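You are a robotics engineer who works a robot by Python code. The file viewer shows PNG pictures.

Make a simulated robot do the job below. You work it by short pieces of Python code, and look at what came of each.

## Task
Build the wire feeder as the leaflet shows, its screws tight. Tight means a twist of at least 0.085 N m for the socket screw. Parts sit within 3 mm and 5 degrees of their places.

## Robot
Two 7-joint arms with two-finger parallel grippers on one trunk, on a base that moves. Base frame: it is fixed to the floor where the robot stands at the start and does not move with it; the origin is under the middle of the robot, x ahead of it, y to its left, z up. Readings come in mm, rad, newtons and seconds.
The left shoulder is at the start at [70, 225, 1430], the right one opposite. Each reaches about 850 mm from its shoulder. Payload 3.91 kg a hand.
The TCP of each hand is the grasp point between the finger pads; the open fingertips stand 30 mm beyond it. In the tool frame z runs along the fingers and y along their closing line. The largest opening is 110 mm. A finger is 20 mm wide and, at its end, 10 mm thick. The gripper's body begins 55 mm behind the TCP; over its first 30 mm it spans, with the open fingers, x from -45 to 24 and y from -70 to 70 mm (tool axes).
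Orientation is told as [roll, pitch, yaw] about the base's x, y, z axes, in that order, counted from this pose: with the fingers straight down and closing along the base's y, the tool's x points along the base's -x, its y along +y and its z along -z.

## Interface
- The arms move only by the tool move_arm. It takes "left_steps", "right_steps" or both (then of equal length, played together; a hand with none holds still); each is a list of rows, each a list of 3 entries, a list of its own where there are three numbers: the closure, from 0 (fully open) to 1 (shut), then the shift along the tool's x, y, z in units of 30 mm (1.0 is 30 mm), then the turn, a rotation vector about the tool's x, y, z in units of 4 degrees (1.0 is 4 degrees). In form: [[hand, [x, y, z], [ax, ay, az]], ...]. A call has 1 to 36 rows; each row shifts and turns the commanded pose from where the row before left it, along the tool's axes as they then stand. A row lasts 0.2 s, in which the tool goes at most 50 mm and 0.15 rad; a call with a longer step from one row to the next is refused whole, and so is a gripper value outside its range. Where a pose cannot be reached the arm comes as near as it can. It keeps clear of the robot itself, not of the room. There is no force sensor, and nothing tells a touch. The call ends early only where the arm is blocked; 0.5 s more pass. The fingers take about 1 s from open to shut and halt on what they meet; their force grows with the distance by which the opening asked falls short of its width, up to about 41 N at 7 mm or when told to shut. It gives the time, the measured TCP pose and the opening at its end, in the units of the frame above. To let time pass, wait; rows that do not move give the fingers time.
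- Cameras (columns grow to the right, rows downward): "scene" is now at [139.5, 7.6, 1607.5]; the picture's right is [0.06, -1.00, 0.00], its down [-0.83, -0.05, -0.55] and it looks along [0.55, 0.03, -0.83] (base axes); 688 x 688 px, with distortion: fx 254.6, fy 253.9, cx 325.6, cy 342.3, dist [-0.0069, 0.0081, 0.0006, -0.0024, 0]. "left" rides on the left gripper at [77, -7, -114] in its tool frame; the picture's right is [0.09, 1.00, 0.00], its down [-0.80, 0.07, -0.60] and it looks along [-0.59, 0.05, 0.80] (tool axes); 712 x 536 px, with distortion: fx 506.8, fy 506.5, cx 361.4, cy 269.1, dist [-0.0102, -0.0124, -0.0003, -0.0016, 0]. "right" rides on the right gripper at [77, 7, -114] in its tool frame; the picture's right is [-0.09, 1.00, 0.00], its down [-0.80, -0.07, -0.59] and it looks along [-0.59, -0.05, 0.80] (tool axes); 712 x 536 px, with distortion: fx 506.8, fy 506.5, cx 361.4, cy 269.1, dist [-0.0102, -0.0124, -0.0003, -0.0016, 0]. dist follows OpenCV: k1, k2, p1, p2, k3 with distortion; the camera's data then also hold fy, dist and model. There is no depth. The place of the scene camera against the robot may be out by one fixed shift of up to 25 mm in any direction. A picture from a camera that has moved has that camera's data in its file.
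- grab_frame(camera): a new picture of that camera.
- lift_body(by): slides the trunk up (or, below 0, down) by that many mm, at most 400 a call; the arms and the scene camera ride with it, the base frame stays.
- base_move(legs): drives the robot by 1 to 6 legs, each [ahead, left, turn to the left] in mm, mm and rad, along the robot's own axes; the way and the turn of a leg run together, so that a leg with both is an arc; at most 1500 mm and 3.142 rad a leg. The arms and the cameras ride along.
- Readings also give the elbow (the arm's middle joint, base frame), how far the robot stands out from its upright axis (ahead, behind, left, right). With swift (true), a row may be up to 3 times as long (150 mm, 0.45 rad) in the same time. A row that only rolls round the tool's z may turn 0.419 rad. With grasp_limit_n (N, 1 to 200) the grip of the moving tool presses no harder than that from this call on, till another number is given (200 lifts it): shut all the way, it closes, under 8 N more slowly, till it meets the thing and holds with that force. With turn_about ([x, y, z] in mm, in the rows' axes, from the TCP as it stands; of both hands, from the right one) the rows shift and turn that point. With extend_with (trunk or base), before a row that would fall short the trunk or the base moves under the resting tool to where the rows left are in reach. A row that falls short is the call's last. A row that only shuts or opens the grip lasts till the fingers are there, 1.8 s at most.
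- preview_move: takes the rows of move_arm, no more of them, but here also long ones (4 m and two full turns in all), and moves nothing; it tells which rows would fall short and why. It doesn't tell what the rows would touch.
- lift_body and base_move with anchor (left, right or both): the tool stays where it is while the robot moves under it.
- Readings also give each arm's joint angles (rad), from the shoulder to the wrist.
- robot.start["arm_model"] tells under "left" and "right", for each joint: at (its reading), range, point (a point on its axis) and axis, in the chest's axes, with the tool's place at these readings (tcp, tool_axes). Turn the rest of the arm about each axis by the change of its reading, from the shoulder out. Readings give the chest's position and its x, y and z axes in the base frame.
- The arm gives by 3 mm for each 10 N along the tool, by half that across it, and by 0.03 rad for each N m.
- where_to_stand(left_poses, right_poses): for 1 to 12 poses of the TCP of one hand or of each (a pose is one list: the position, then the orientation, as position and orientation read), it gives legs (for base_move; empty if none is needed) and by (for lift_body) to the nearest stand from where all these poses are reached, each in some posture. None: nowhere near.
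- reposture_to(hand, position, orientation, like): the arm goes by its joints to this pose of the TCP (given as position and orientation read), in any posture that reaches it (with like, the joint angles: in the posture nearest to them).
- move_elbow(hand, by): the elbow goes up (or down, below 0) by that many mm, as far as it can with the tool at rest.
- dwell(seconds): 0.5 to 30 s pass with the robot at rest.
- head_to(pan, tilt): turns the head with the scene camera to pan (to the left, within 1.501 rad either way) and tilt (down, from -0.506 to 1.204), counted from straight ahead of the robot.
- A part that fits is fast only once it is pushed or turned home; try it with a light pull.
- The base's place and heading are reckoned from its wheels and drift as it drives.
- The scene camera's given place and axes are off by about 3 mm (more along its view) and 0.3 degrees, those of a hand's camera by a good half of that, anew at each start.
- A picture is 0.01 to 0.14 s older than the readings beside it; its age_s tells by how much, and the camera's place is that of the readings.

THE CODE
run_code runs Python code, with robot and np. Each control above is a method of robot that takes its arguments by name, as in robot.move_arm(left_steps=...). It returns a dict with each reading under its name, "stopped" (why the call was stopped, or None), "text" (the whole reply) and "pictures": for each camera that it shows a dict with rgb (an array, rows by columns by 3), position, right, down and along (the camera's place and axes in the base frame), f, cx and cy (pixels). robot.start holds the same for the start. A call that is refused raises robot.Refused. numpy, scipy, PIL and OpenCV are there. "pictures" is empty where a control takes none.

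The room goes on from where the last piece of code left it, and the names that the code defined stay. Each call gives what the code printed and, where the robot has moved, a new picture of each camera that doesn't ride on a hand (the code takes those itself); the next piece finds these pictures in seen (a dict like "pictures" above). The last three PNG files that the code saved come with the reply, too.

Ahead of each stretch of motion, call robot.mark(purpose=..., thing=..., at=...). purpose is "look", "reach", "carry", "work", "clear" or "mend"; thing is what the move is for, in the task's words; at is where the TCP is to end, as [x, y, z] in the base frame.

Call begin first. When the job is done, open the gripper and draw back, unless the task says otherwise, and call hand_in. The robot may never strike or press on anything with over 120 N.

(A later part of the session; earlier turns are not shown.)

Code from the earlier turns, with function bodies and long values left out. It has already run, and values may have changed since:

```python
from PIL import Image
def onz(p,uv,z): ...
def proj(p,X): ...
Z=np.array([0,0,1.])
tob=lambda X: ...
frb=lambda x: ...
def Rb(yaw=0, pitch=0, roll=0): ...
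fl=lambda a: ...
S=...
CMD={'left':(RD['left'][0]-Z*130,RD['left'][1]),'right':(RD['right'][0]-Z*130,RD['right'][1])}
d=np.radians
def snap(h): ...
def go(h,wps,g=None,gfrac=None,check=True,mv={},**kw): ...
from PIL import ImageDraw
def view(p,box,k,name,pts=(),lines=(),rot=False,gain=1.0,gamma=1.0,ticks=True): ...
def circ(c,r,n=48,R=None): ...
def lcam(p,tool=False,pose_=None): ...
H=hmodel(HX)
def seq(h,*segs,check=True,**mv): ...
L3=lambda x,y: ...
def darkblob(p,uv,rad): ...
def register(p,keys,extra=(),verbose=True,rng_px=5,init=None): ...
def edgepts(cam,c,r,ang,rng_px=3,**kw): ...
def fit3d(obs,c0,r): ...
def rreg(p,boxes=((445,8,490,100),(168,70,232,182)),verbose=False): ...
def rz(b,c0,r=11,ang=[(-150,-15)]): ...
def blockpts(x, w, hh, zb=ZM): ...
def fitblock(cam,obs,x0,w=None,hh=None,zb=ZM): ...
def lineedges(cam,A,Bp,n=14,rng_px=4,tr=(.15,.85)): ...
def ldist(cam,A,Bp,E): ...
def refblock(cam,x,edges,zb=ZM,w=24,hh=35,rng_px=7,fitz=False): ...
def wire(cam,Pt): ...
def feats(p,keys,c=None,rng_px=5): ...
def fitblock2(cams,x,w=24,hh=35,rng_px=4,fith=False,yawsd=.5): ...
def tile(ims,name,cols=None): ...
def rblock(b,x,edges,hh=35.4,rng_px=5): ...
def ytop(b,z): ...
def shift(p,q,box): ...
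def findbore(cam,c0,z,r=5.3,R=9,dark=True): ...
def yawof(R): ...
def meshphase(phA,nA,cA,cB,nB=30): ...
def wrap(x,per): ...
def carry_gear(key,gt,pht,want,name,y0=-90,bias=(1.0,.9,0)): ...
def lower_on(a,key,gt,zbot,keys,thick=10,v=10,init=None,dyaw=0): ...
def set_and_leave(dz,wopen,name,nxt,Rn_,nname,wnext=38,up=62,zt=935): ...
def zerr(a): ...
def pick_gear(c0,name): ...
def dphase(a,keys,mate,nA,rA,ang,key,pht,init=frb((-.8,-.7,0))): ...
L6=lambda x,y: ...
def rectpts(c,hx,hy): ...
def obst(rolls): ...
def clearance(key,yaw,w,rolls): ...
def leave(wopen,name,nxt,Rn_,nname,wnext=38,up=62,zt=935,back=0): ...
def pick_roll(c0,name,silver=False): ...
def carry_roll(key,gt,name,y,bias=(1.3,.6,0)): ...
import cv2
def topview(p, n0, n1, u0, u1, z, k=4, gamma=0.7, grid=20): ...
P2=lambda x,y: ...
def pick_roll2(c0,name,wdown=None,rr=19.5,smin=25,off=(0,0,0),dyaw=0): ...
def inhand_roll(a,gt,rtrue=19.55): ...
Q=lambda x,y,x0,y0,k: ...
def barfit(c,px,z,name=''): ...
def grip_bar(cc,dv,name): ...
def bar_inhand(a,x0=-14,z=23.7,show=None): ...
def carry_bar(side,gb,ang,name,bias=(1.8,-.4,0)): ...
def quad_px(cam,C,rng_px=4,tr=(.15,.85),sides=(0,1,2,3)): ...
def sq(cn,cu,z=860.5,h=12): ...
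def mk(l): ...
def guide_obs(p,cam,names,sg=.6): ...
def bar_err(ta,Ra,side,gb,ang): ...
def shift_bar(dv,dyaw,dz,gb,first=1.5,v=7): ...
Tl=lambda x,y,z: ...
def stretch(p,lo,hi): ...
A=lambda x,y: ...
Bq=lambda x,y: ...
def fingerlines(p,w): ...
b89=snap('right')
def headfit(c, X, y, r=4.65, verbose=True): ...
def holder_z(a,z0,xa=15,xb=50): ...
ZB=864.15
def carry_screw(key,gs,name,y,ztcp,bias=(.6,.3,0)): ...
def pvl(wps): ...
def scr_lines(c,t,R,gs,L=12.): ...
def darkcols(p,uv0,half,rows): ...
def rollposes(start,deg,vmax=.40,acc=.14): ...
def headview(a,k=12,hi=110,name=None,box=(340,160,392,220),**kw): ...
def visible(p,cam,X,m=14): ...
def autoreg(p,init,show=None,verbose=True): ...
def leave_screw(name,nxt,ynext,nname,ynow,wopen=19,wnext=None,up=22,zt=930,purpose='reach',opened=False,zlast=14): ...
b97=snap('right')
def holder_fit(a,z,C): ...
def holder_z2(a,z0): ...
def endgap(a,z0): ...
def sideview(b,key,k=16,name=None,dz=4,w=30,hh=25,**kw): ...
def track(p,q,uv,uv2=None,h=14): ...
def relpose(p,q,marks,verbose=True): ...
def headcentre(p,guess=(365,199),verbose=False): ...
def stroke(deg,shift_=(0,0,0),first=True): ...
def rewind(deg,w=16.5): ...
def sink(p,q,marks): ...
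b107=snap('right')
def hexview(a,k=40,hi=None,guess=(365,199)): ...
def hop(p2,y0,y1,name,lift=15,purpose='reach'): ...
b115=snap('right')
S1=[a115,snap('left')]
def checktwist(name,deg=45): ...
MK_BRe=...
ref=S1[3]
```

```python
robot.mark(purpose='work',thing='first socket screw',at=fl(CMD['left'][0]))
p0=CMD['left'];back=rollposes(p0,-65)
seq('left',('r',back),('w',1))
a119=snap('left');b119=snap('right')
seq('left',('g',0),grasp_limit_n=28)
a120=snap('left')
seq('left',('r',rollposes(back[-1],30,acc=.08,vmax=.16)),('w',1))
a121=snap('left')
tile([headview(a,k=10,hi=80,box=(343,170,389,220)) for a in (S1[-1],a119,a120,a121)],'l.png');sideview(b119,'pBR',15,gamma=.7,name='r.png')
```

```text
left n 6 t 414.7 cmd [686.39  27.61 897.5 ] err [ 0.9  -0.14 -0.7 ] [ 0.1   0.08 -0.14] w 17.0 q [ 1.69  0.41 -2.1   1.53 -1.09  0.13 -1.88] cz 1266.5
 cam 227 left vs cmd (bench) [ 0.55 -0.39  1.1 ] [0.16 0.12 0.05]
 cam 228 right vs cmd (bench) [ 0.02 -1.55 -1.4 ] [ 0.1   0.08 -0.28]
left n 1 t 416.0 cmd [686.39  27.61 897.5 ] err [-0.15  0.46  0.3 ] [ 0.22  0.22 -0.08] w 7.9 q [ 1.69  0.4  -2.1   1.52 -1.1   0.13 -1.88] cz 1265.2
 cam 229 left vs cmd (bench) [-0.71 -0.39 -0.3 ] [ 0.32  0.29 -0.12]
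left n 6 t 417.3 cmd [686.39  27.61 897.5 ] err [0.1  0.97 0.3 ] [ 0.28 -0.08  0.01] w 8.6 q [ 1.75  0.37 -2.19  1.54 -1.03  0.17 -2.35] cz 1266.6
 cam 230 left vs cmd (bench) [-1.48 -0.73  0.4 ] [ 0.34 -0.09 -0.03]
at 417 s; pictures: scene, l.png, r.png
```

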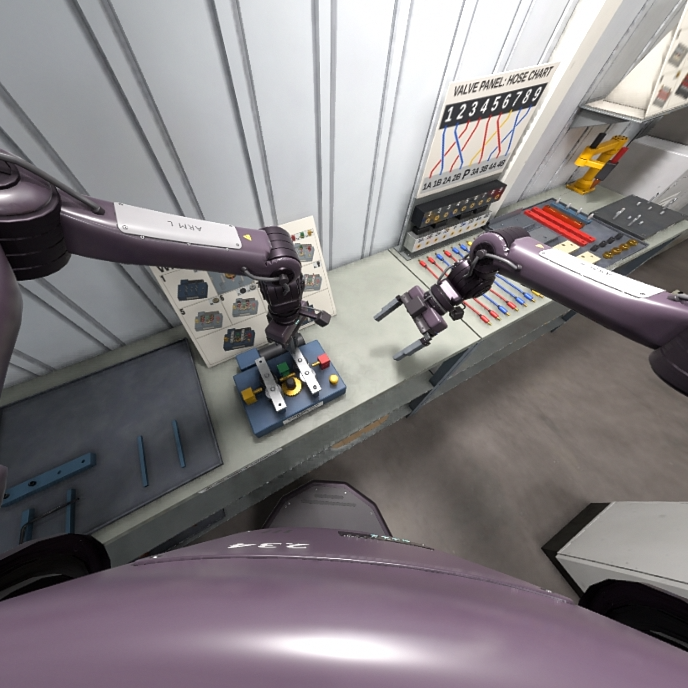

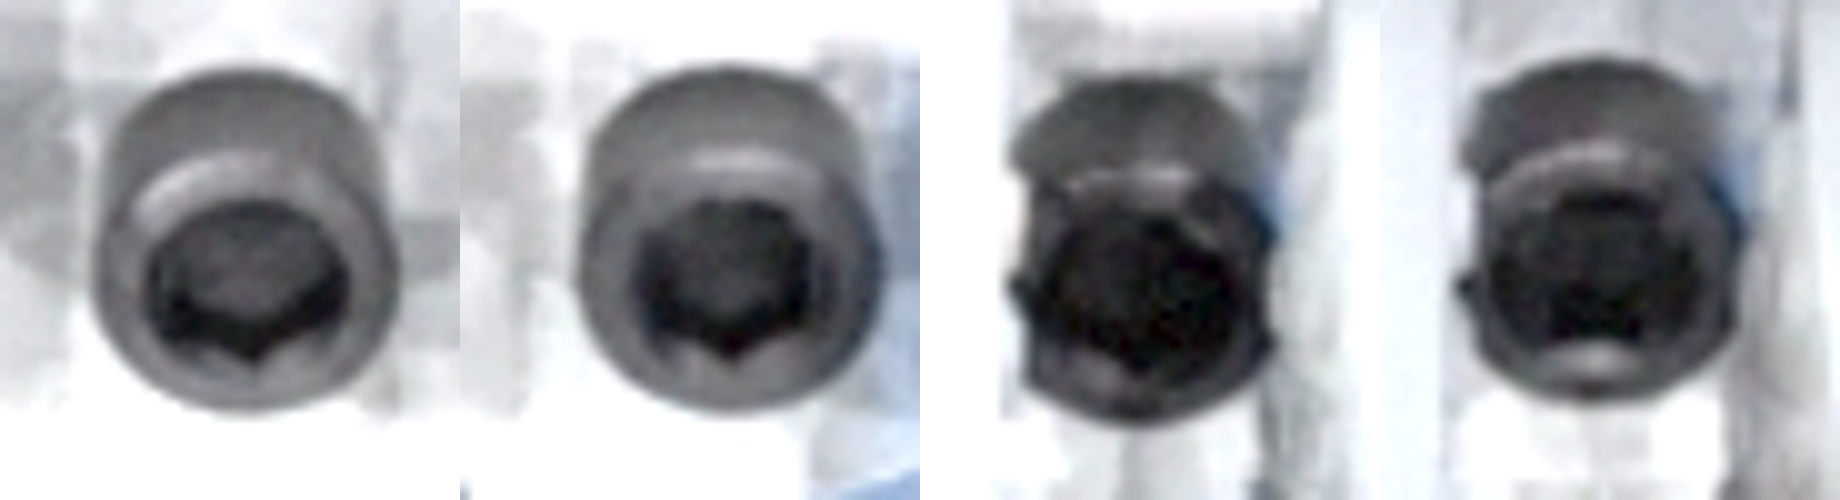

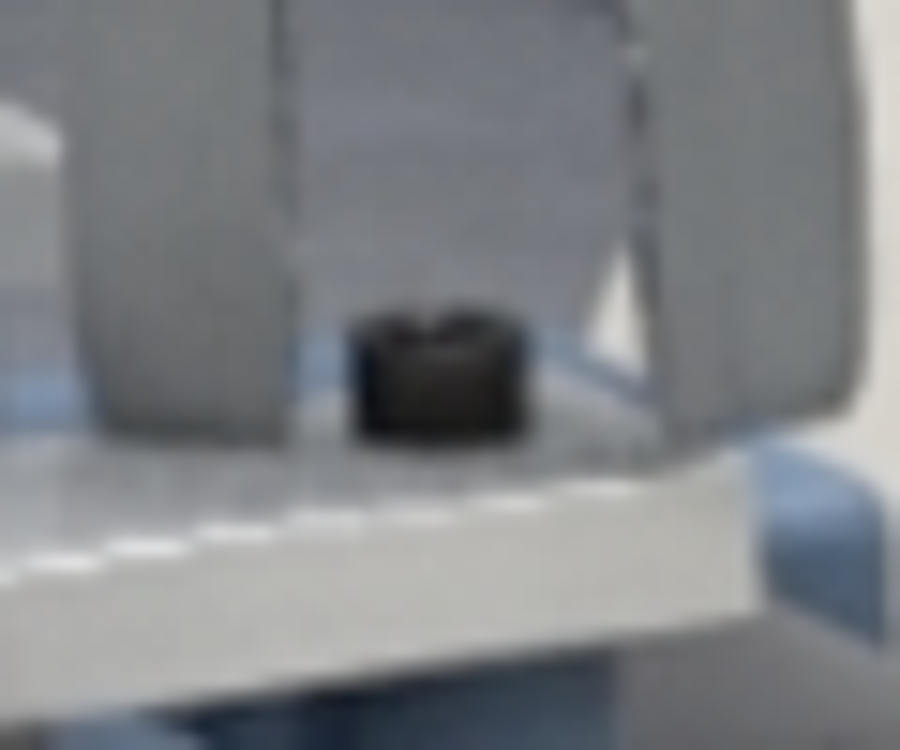

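```python
def aligned(b,key,ref,k=20,w=22,hh=16,dz=3):
    rc=rreg(ref);uv=proj(rc,np.r_[H[key][:2],ZB+dz])[0]
    anchor=proj(rc,np.r_[H[key][:2],ZB-9]+frb((3 if key[1]=='B' else -3,-12,0)))[0]
    u2,cc=track(ref,b,anchor,h=9);sh=u2-anchor
    im=cv2.getRectSubPix(b['rgb'].astype(np.float32),(2*w+1,2*hh+1),tuple(map(float,uv+sh)))
    im=cv2.resize(im,None,fx=k,fy=k,interpolation=cv2.INTER_CUBIC)[::-1,::-1]
    print(key,b['id'],sh,cc);return np.clip(255*(np.clip(im,0,255)/255)**.75,0,255).astype(np.uint8),sh
ims=[]
for b in (b89,b97,b119):
    im,sh=aligned(b,'pBR',b89,k=14);im=Image.fromarray(im);dr=ImageDraw.Draw(im)
    for y in range(0,im.size[1],28): dr.line([0,y,12,y],fill=(255,255,0));dr.text((14,y-5),str(y),fill=(255,255,0))
    ims.append(im)
tile(ims,'r.png')
ims=[]
for b in (b89,b107,b115):
    im,sh=aligned(b,'pFR',b89,k=14);im=Image.fromarray(im);dr=ImageDraw.Draw(im)
    for y in range(0,im.size[1],28): dr.line([0,y,12,y],fill=(255,255,0));dr.text((14,y-5),str(y),fill=(255,255,0))
    ims.append(im)
tile(ims,'r2.png')
rc=rreg(b89)
for key in ('pBR','pFR'):
    X=np.r_[H[key][:2],ZB];v0=proj(rc,X)[0][1]
    print(key,'px/mm',proj(rc,X+Z)[0][1]-v0,'near rim',proj(rc,circ(X+Z*.3,4.6))[:,1].min()-v0,'far top',proj(rc,circ(X+Z*5.65,4.3))[:,1].max()-v0)
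```

```text
pBR 163 [0. 0.] 0.9999999815767141
pBR 177 [0.09 0.03] 0.999727887883568
pBR 228 [0.89 0.3 ] 0.9957378068474286
pFR 163 [0. 0.] 1.000000012442667
pFR 199 [0.26 0.91] 0.9991640582917408
pFR 210 [-0.43  0.57] 0.9991533350460944
pBR px/mm 1.2562410124502321 near rim -1.0879785636775239 far top 8.385081719848955
pFR px/mm 1.3648803079662173 near rim -1.4801135368066696 far top 9.370897649216516
at 417 s; pictures: r.png, r2.png
```

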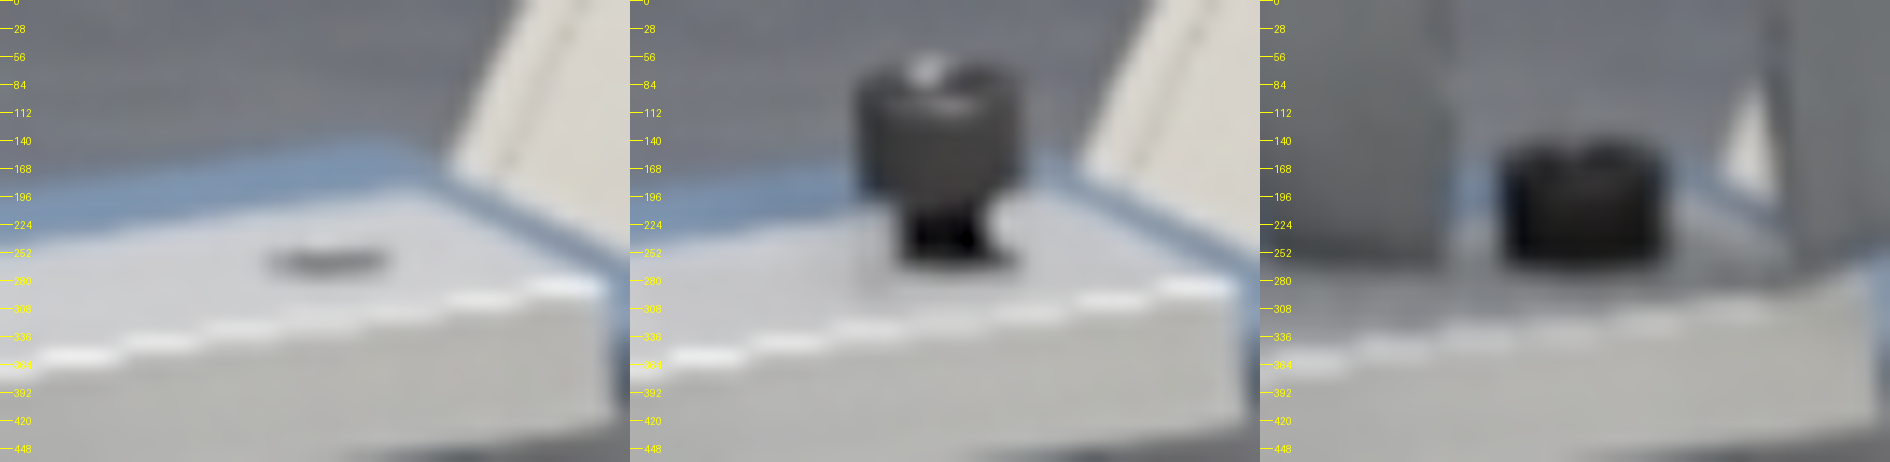

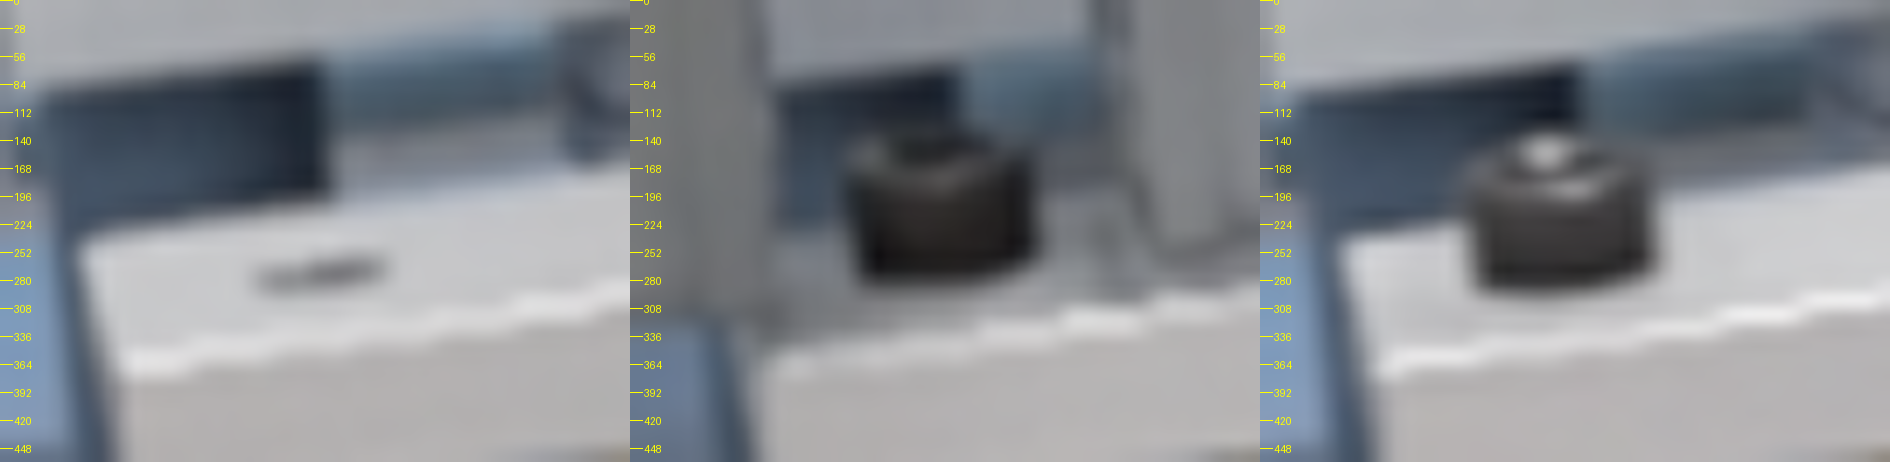

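```python
Rn=Rb(d(-180));nxt=frb((663.0,646.3,846))-Rn@np.array([1.2,0,0])
robot.mark(purpose='clear',thing='first socket screw',at=fl(CMD['left'][0]+Z*22))
seq('left',('g',19),grasp_limit_n=200)
a122,b122=leave_screw('first socket screw',nxt,-180,'third socket screw',-323,opened=True)
a123=snap('left');b123=snap('right')
view(a123,(0,0,712,400),2,'l.png',gamma=.8);view(b123,(220,130,500,260),6,'r.png',rot=True)
```

```text
left n 1 t 418.2 cmd [686.39  27.61 897.5 ] err [ 0.04  0.52 -0.2 ] [-0.03  0.33 -0.1 ] w 18.6 q [ 1.75  0.38 -2.18  1.55 -1.02  0.17 -2.36] cz 1266.6
 cam 231 left vs cmd (bench) [-0.8   0.99  0.5 ] [-0.13  0.12 -0.07]
 cam 232 right vs cmd (bench) [-0.07 -1.58 -1.3 ] [ 0.09  0.07 -0.29]
left n 21 t 423.5 cmd [661.8 646.3 846. ] err [2.87 0.5  0.5 ] [ 0.    0.06 -0.38] w 18.6 q [ 1.62  2.02 -2.13  1.53 -1.05  0.   -1.51] cz 1269.3
 cam 233 left vs cmd (bench) [ 2.94 -2.35 -0.4 ] [-0.01  0.25 -0.27]
 cam 234 right vs cmd (bench) [ 0.41  1.33 -0.5 ] [ 0.03  0.16 -0.22]
at 424 s; pictures: scene, l.png, r.png
```

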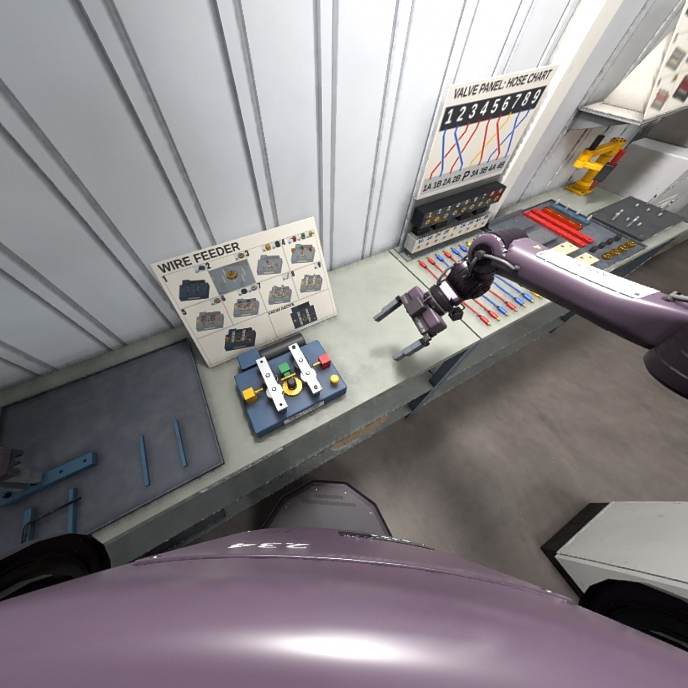

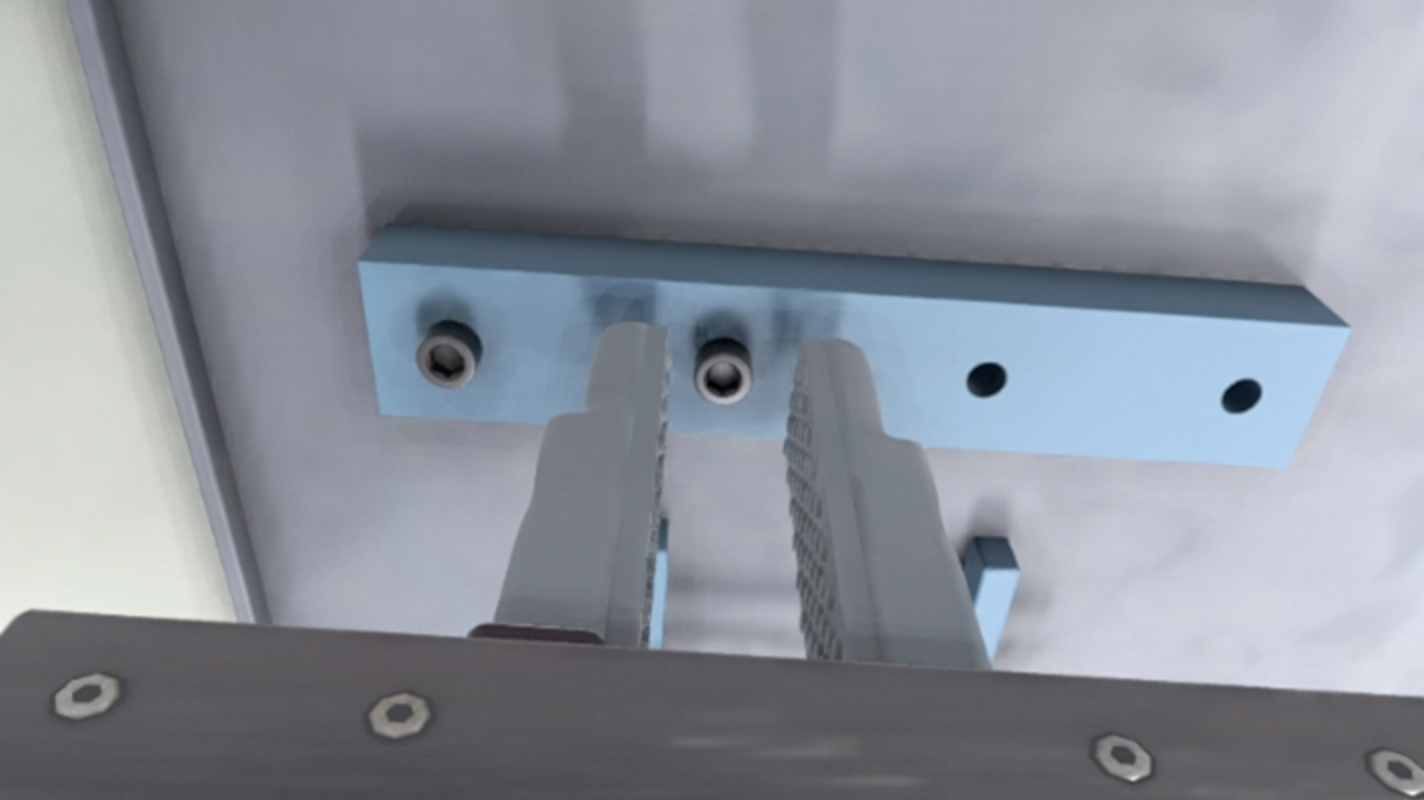

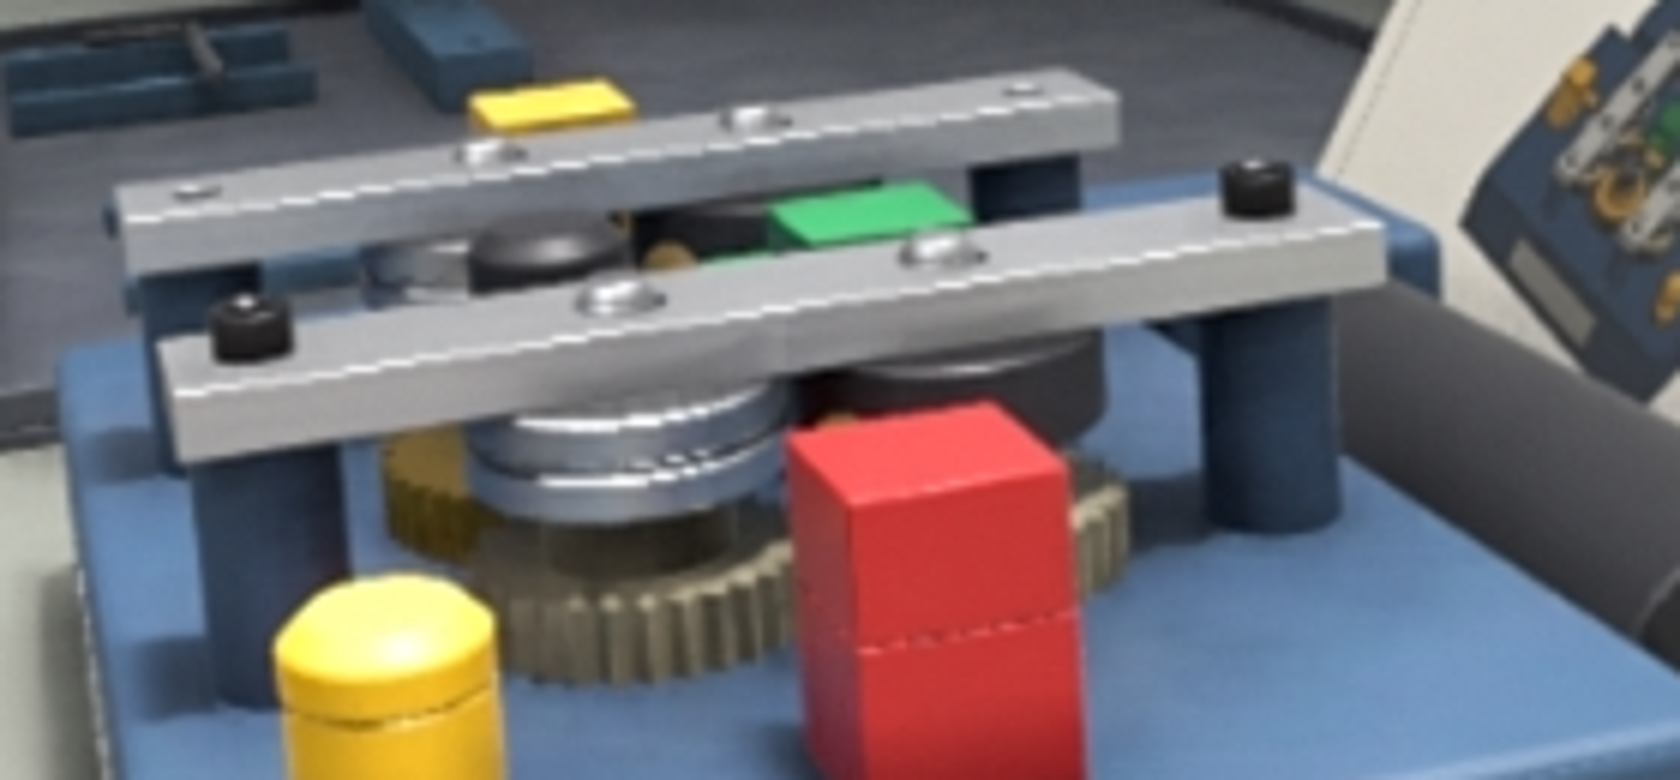

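```python
def approach_screw(a,uv,name):
    c=lcam(a);t,R=a['cmd'];zz=endgap(a,t[2]-802)
    h=headfit(c,onz(c,uv,t[2]-zz+5.7),-180);X=h[1][0];print(R.T@(X-t));assert 42<zz<47
    g_=np.r_[X[:2],t[2]-zz+30.8]-R@np.array([1.0,0,0])
    robot.mark(purpose='reach',thing=name,at=fl(g_))
    seq('left',('m',[(g_+Z*8,R),(g_,R)],dict(v=7,acc=4,vend=3,blend=3)))
    a=snap('left');c=lcam(a);t,R=a['cmd'];zz=endgap(a,31)
    h=headfit(c,t+R@np.array([1.0,0,zz-5.7]),-180);print(R.T@(h[1][0]-t))
    view(a,(0,80,712,280),2,'l.png',gamma=.8,pts=h[1][3][::9]);return a,R.T@(h[1][0]-t)
def endgap(a,z0):
    c=lcam(a);t,R=a['cmd'];z=t[2]-z0;us=[]
    for (A_,B_) in (((675.6,705.6),(647.6,705.2)),((678.6,542.),(650.5,541.4))):
        E=lineedges(c,frb(A_+(z,)),frb(B_+(z,)),rng_px=9,tr=(.3,.7),n=10);us.append(np.median([tob(onz(c,e,z))[1] for e in E]))
    L=us[0]-us[1];zz=(z0+112.7)*163.75/L-112.7;print('  holder length',us,L,'tool z',zz);return zz
c=lcam(a123);print([tob(onz(c,P2(*uv),802)) for uv in ((359,262),(1351,327),(1287,467),(381,414))]);endgap(a123,44)
```

```text
[array([672.87, 706.61, 802.  ]), array([676.23, 542.64, 802.  ]), array([648.43, 541.98, 802.  ]), array([645.05, 706.19, 802.  ])]
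  holder length [np.float64(706.6922400709881), np.float64(542.3130554392329)] 164.37918463175515 tool z 43.40020853603268
at 424 s; pictures: none, as the robot has not moved
```

```python
a124,gs=approach_screw(a123,P2(723,378),'third socket screw')
```

```text
holder length [np.float64(706.6922400709881), np.float64(542.3130554392329)] 164.37918463175515 tool z 43.40020853603268
  head [660.78 647.19 808.3 ] [3.61 0.15] socket [660.27 647.1  808.3 ] [3.19 0.05]
[-1.53 -0.8  37.7 ]
left n 4 t 424.6 cmd [659.27 647.1  833.4 ] err [2.86 0.32 0.4 ] [ 0.    0.06 -0.26] w 18.6 q [ 1.65  2.01 -2.19  1.51 -1.02 -0.01 -1.52] cz 1270.3
 cam 235 left vs cmd (bench) [ 2.1 -0.7  1.2] [-0.13  0.13 -0.18]
  holder length [np.float64(706.3948197183697), np.float64(543.8324733456095)] 162.5623463727602 tool z 32.049848443027585
  head [660.86 646.94 807.05] [3.62 0.13] socket [661.71 647.44 807.05] [3.17 0.02]
[ 2.44 -0.34 26.35]
at 425 s; pictures: scene, l.png
```

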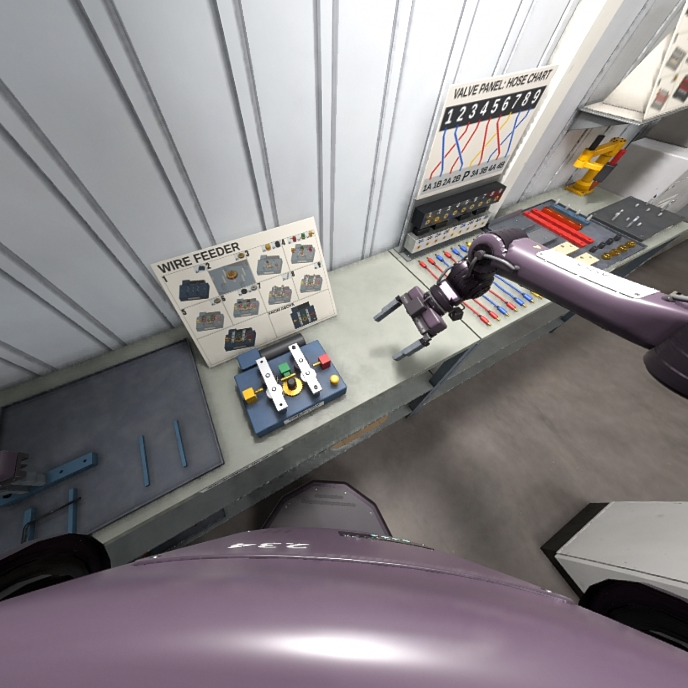

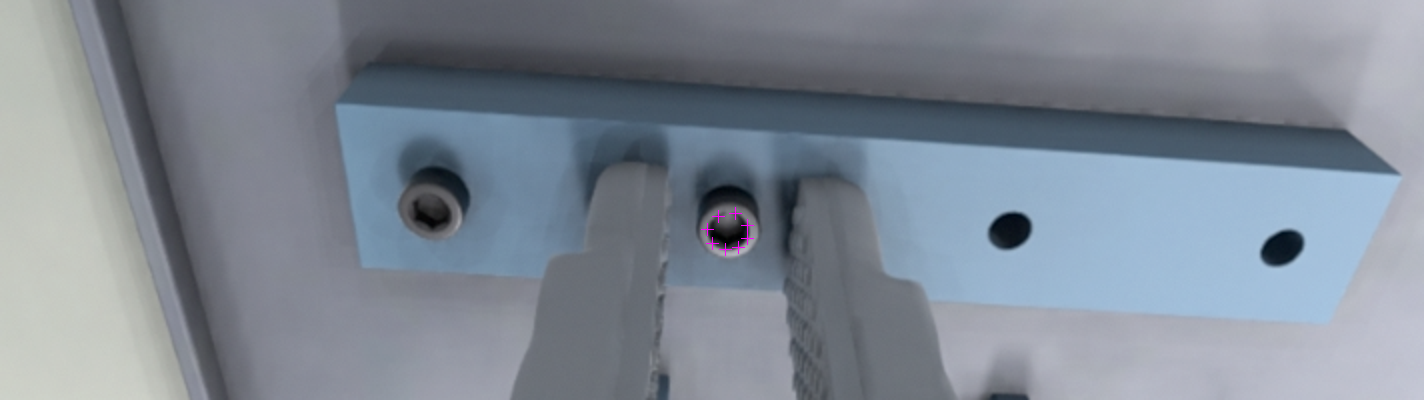

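```python
t,R=CMD['left'];g_=t+R@np.array([1.3,-.2,1.0])
seq('left',('r',[(g_,R)]),('g',0));assert 7<S['left_width']<10.5
a125=snap('left');c=lcam(a125);t,R=CMD['left'];zz=endgap(a125,31)
h=headfit(c,t+R@np.array([1.2,0,zz-5.7]),-180);gs=R.T@(h[1][0]-t);print(gs);assert abs(gs[0]-1.2)<1.5
a126,b126=carry_screw('pBL',gs,'third socket screw',-30,911.5+gs[2]-25.5,bias=(1.9,-.9,0))
headview(a126,hi=200,box=(336,145,396,220),name='l.png');sideview(b126,'pBL',name='r.png')
```

```text
left n 2 t 425.5 cmd [660.57 647.3  832.4 ] err [3.14 0.44 0.8 ] [ 0.    0.06 -0.38] w 8.3 q [ 1.66  2.01 -2.2   1.51 -1.02 -0.   -1.52] cz 1270.3
 cam 236 left vs cmd (bench) [ 1.24 -1.28  1.6 ] [-0.02  0.21 -0.16]
  holder length [np.float64(706.5564493889833), np.float64(543.1957949605385)] 163.36065442844483 tool z 31.34248735613984
  head [661.14 646.77 806.76] [3.84 0.15] socket [661.68 647.28 806.76] [3.14 0.03]
[ 1.11  0.02 25.64]
left n 33 t 433.2 cmd [686.17 117.75 911.64] err [1.47 0.27 0.16] [ 0.13 -0.01 -0.19] w 8.3 q [ 1.62  0.76 -1.92  1.78 -1.25 -0.04  2.6 ] cz 1264.2
 cam 237 left vs cmd (bench) [1.25 0.59 0.96] [ 0.05 -0.16 -0.13]
 cam 238 right vs cmd (bench) [-1.73 -0.14 -1.  ] [ 0.09  0.13 -0.33]
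at 433 s; pictures: scene, l.png, r.png
```

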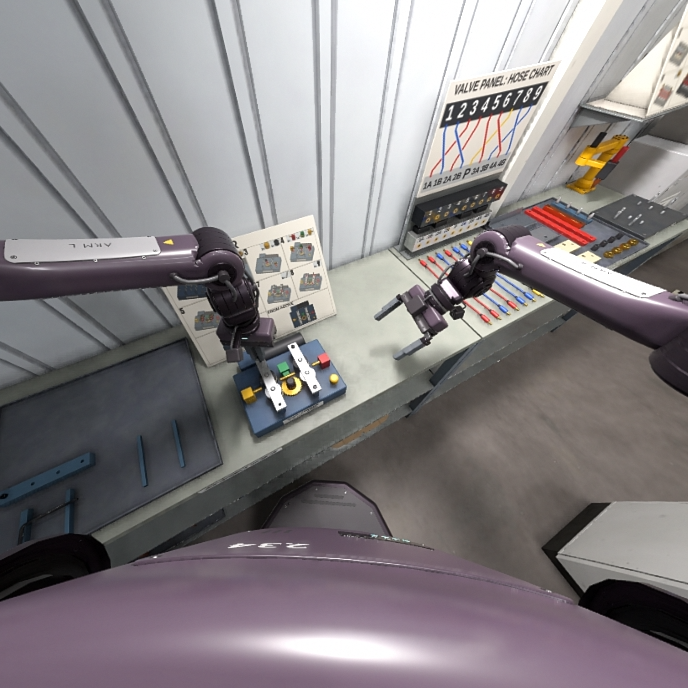

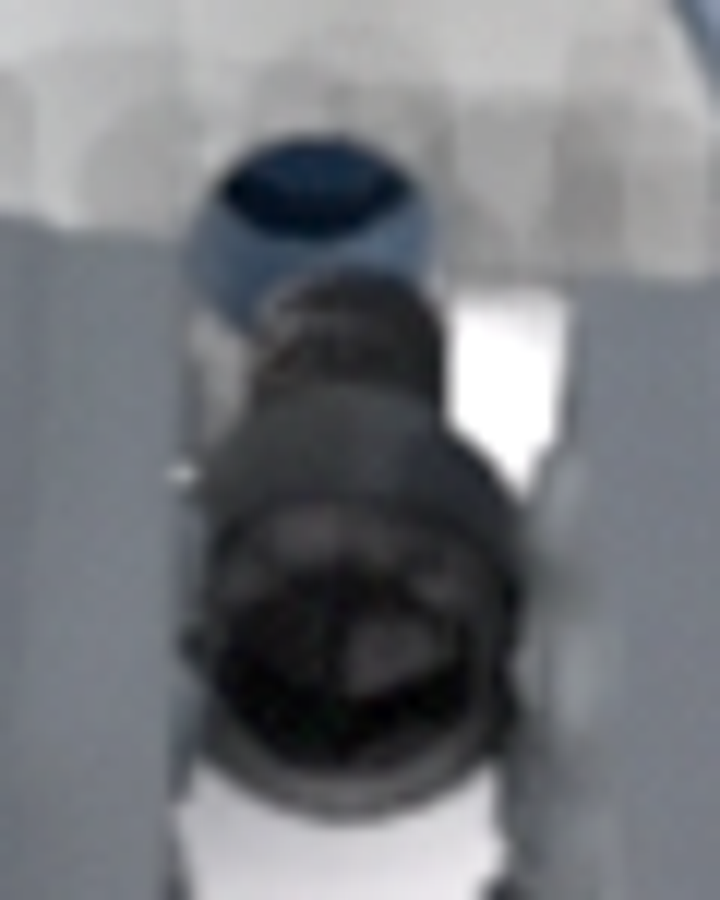

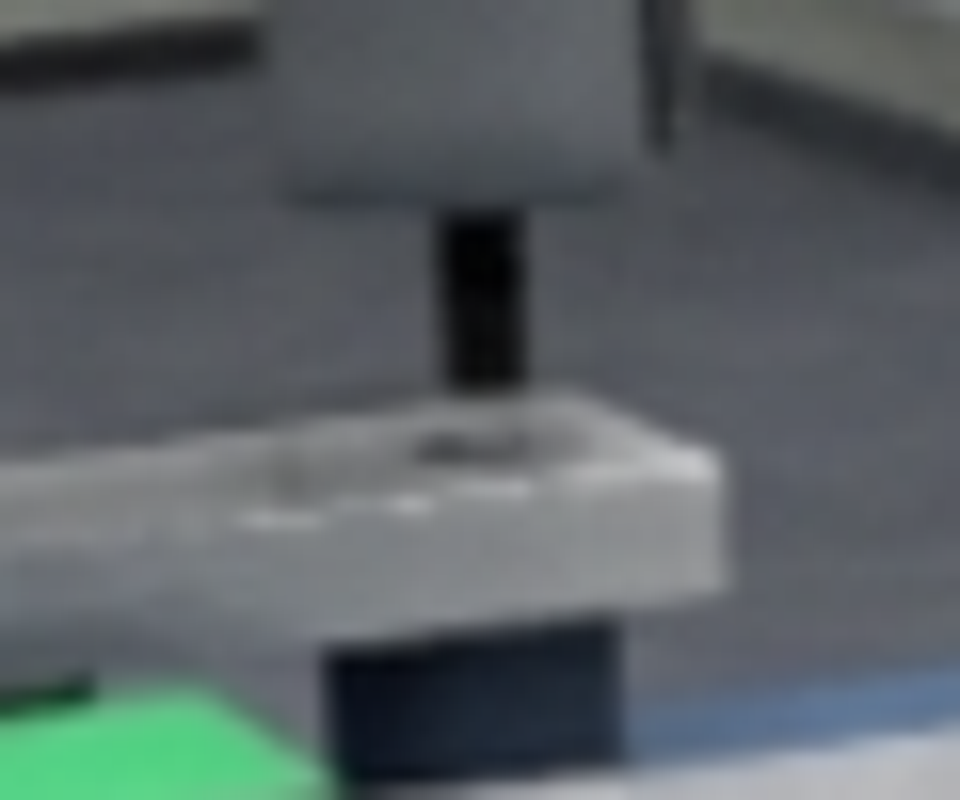

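```python
t,R=CMD['left'];p1=t+R@np.array([1.15,-.85,0])
go('left',[(p1-Z*1.3,R),(p1-Z*12.3,R)],v=3,acc=1.6,vend=1.5,blend=.3)
a127=snap('left');b127=snap('right')
tile([headview(a126),headview(a127)],'l.png');tile([sideview(b126,'pBL',15),sideview(b127,'pBL',15)],'r.png')
```

```text
left n 6 t 434.7 cmd [684.74 117.59 899.34] err [1.16 0.26 1.26] [ 0.13 -0.01 -0.19] w 8.3 q [ 1.59  0.75 -1.93  1.77 -1.23 -0.05  2.59] cz 1264.2
 cam 239 left vs cmd (bench) [0.55 1.09 2.06] [-0.03 -0.13 -0.11]
 cam 240 right vs cmd (bench) [-2.2   0.02 -0.7 ] [ 0.08  0.1  -0.33]
at 435 s; pictures: scene, l.png, r.png
```

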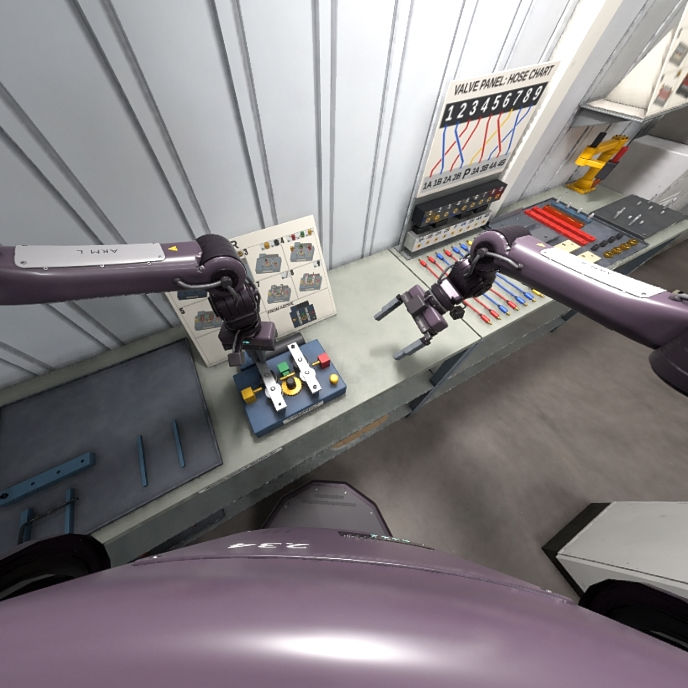

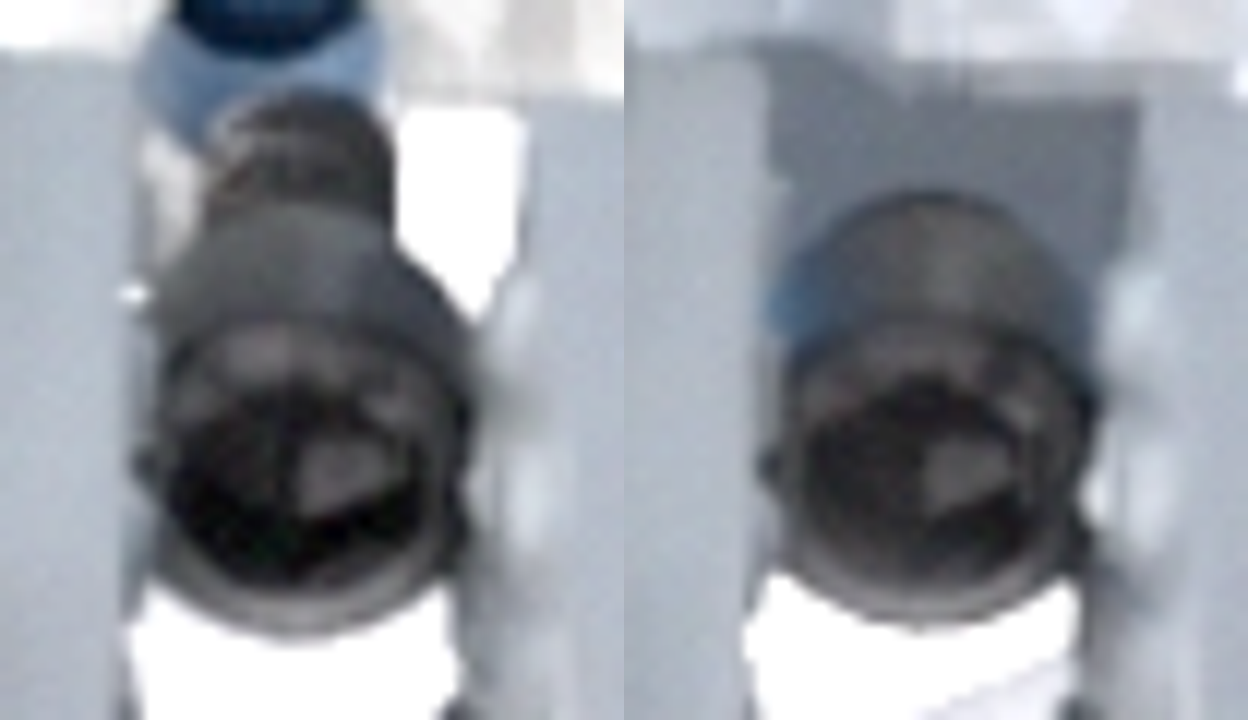

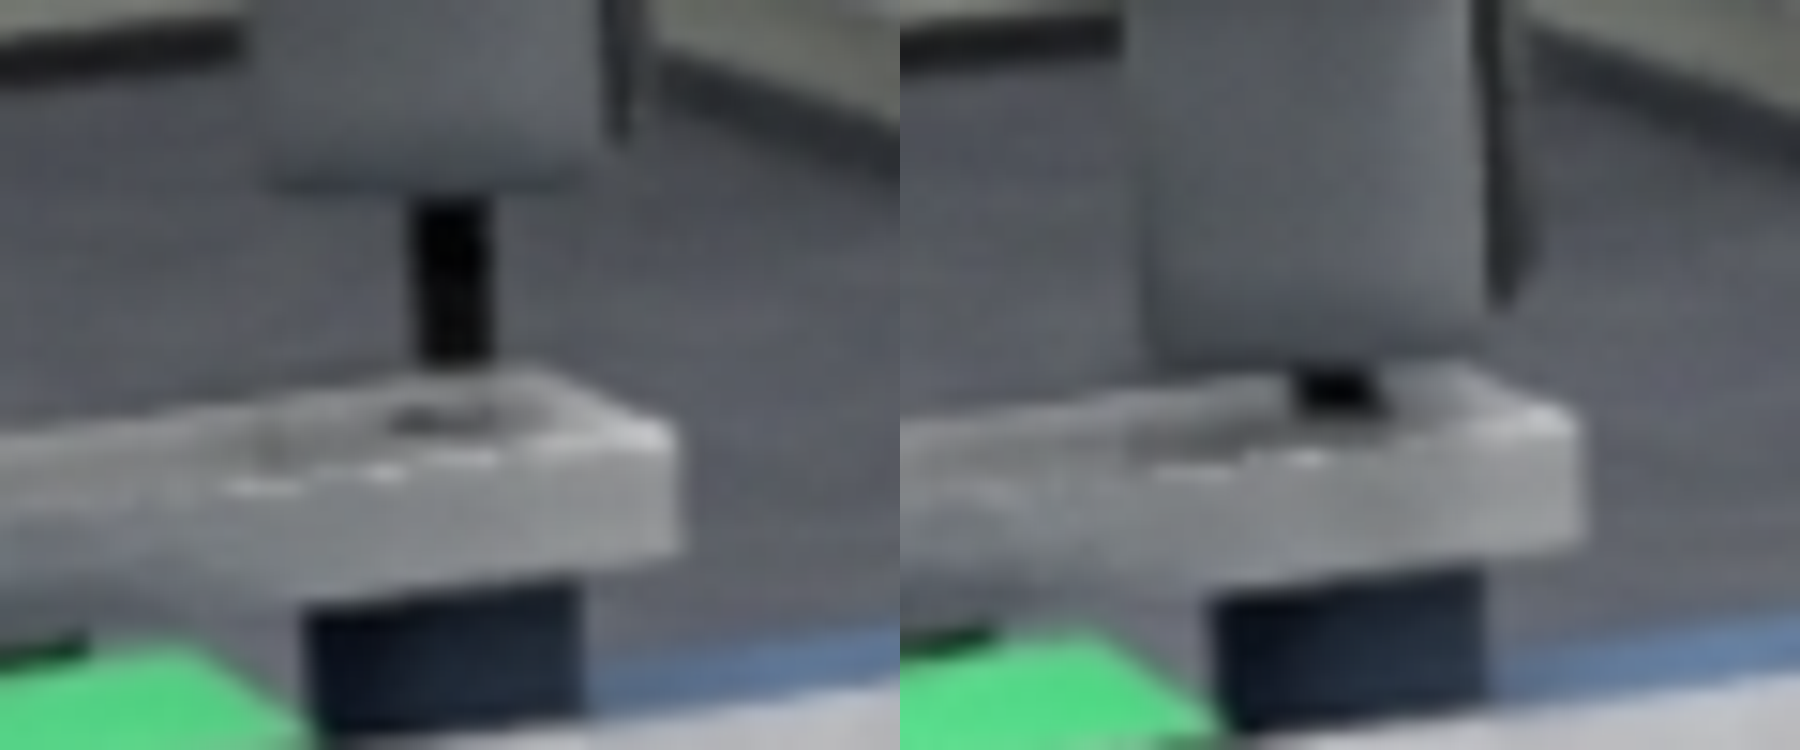

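```python
robot.mark(purpose='work',thing='third socket screw',at=fl(CMD['left'][0]))
p1,R=CMD['left'];p1=p1-Z*.7
seq('left',('r',[(p1,R)]+rollposes((p1,R),315)))
a128=snap('left');PBL=p1.copy()
Rn=Rb(d(-180));nxt=frb((660.6,691.8,846))-Rn@np.array([1.,0,0])
a129,b129=leave_screw('third socket screw',nxt,-180,'fourth socket screw',-345)
a130=snap('left');b130=snap('right')
headcentre(a129,verbose=True)
tile([headview(a127),headview(a128),headview(a129)],'l2.png');sideview(b130,'pBL',15,name='r.png')
view(a130,(0,0,712,400),2,'l.png',gamma=.8)
```

```text
left n 17 t 438.5 cmd [684.74 117.59 898.64] err [1.   0.42 0.56] [-0.04 -0.07 -0.62] w 8.2 q [ 1.83  0.65 -2.27  1.81 -1.    0.08 -2.81] cz 1265.2
 cam 241 left vs cmd (bench) [0.01 1.76 1.56] [-0.05 -0.27 -0.58]
left n 1 t 439.3 cmd [684.74 117.59 898.64] err [ 0.86  1.74 -0.74] [ 0.07 -0.04 -0.22] w 19.4 q [ 1.83  0.64 -2.27  1.81 -1.    0.07 -2.8 ] cz 1265.1
 cam 242 left vs cmd (bench) [ 0.15 -0.2  -0.24] [ 0.11 -0.1  -0.1 ]
 cam 243 right vs cmd (bench) [-1.92 -0.2  -0.7 ] [ 0.09  0.11 -0.33]
left n 24 t 445.1 cmd [659.6 691.8 846. ] err [3.54 2.02 1.4 ] [-0.11  0.11 -0.32] w 19.4 q [ 1.42  1.97 -2.07  1.41 -0.95  0.16 -1.56] cz 1268.0
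 cam 244 left vs cmd (bench) [3.07 0.15 1.  ] [-0.14  0.2  -0.3 ]
 cam 245 right vs cmd (bench) [-0.27  0.25 -0.4 ] [-0.    0.19 -0.3 ]
   head [ 0.04  0.65 25.5 ] 0.042973309369940704 r 4.90582069330522
at 445 s; pictures: scene, l2.png, r.png, l.png
```

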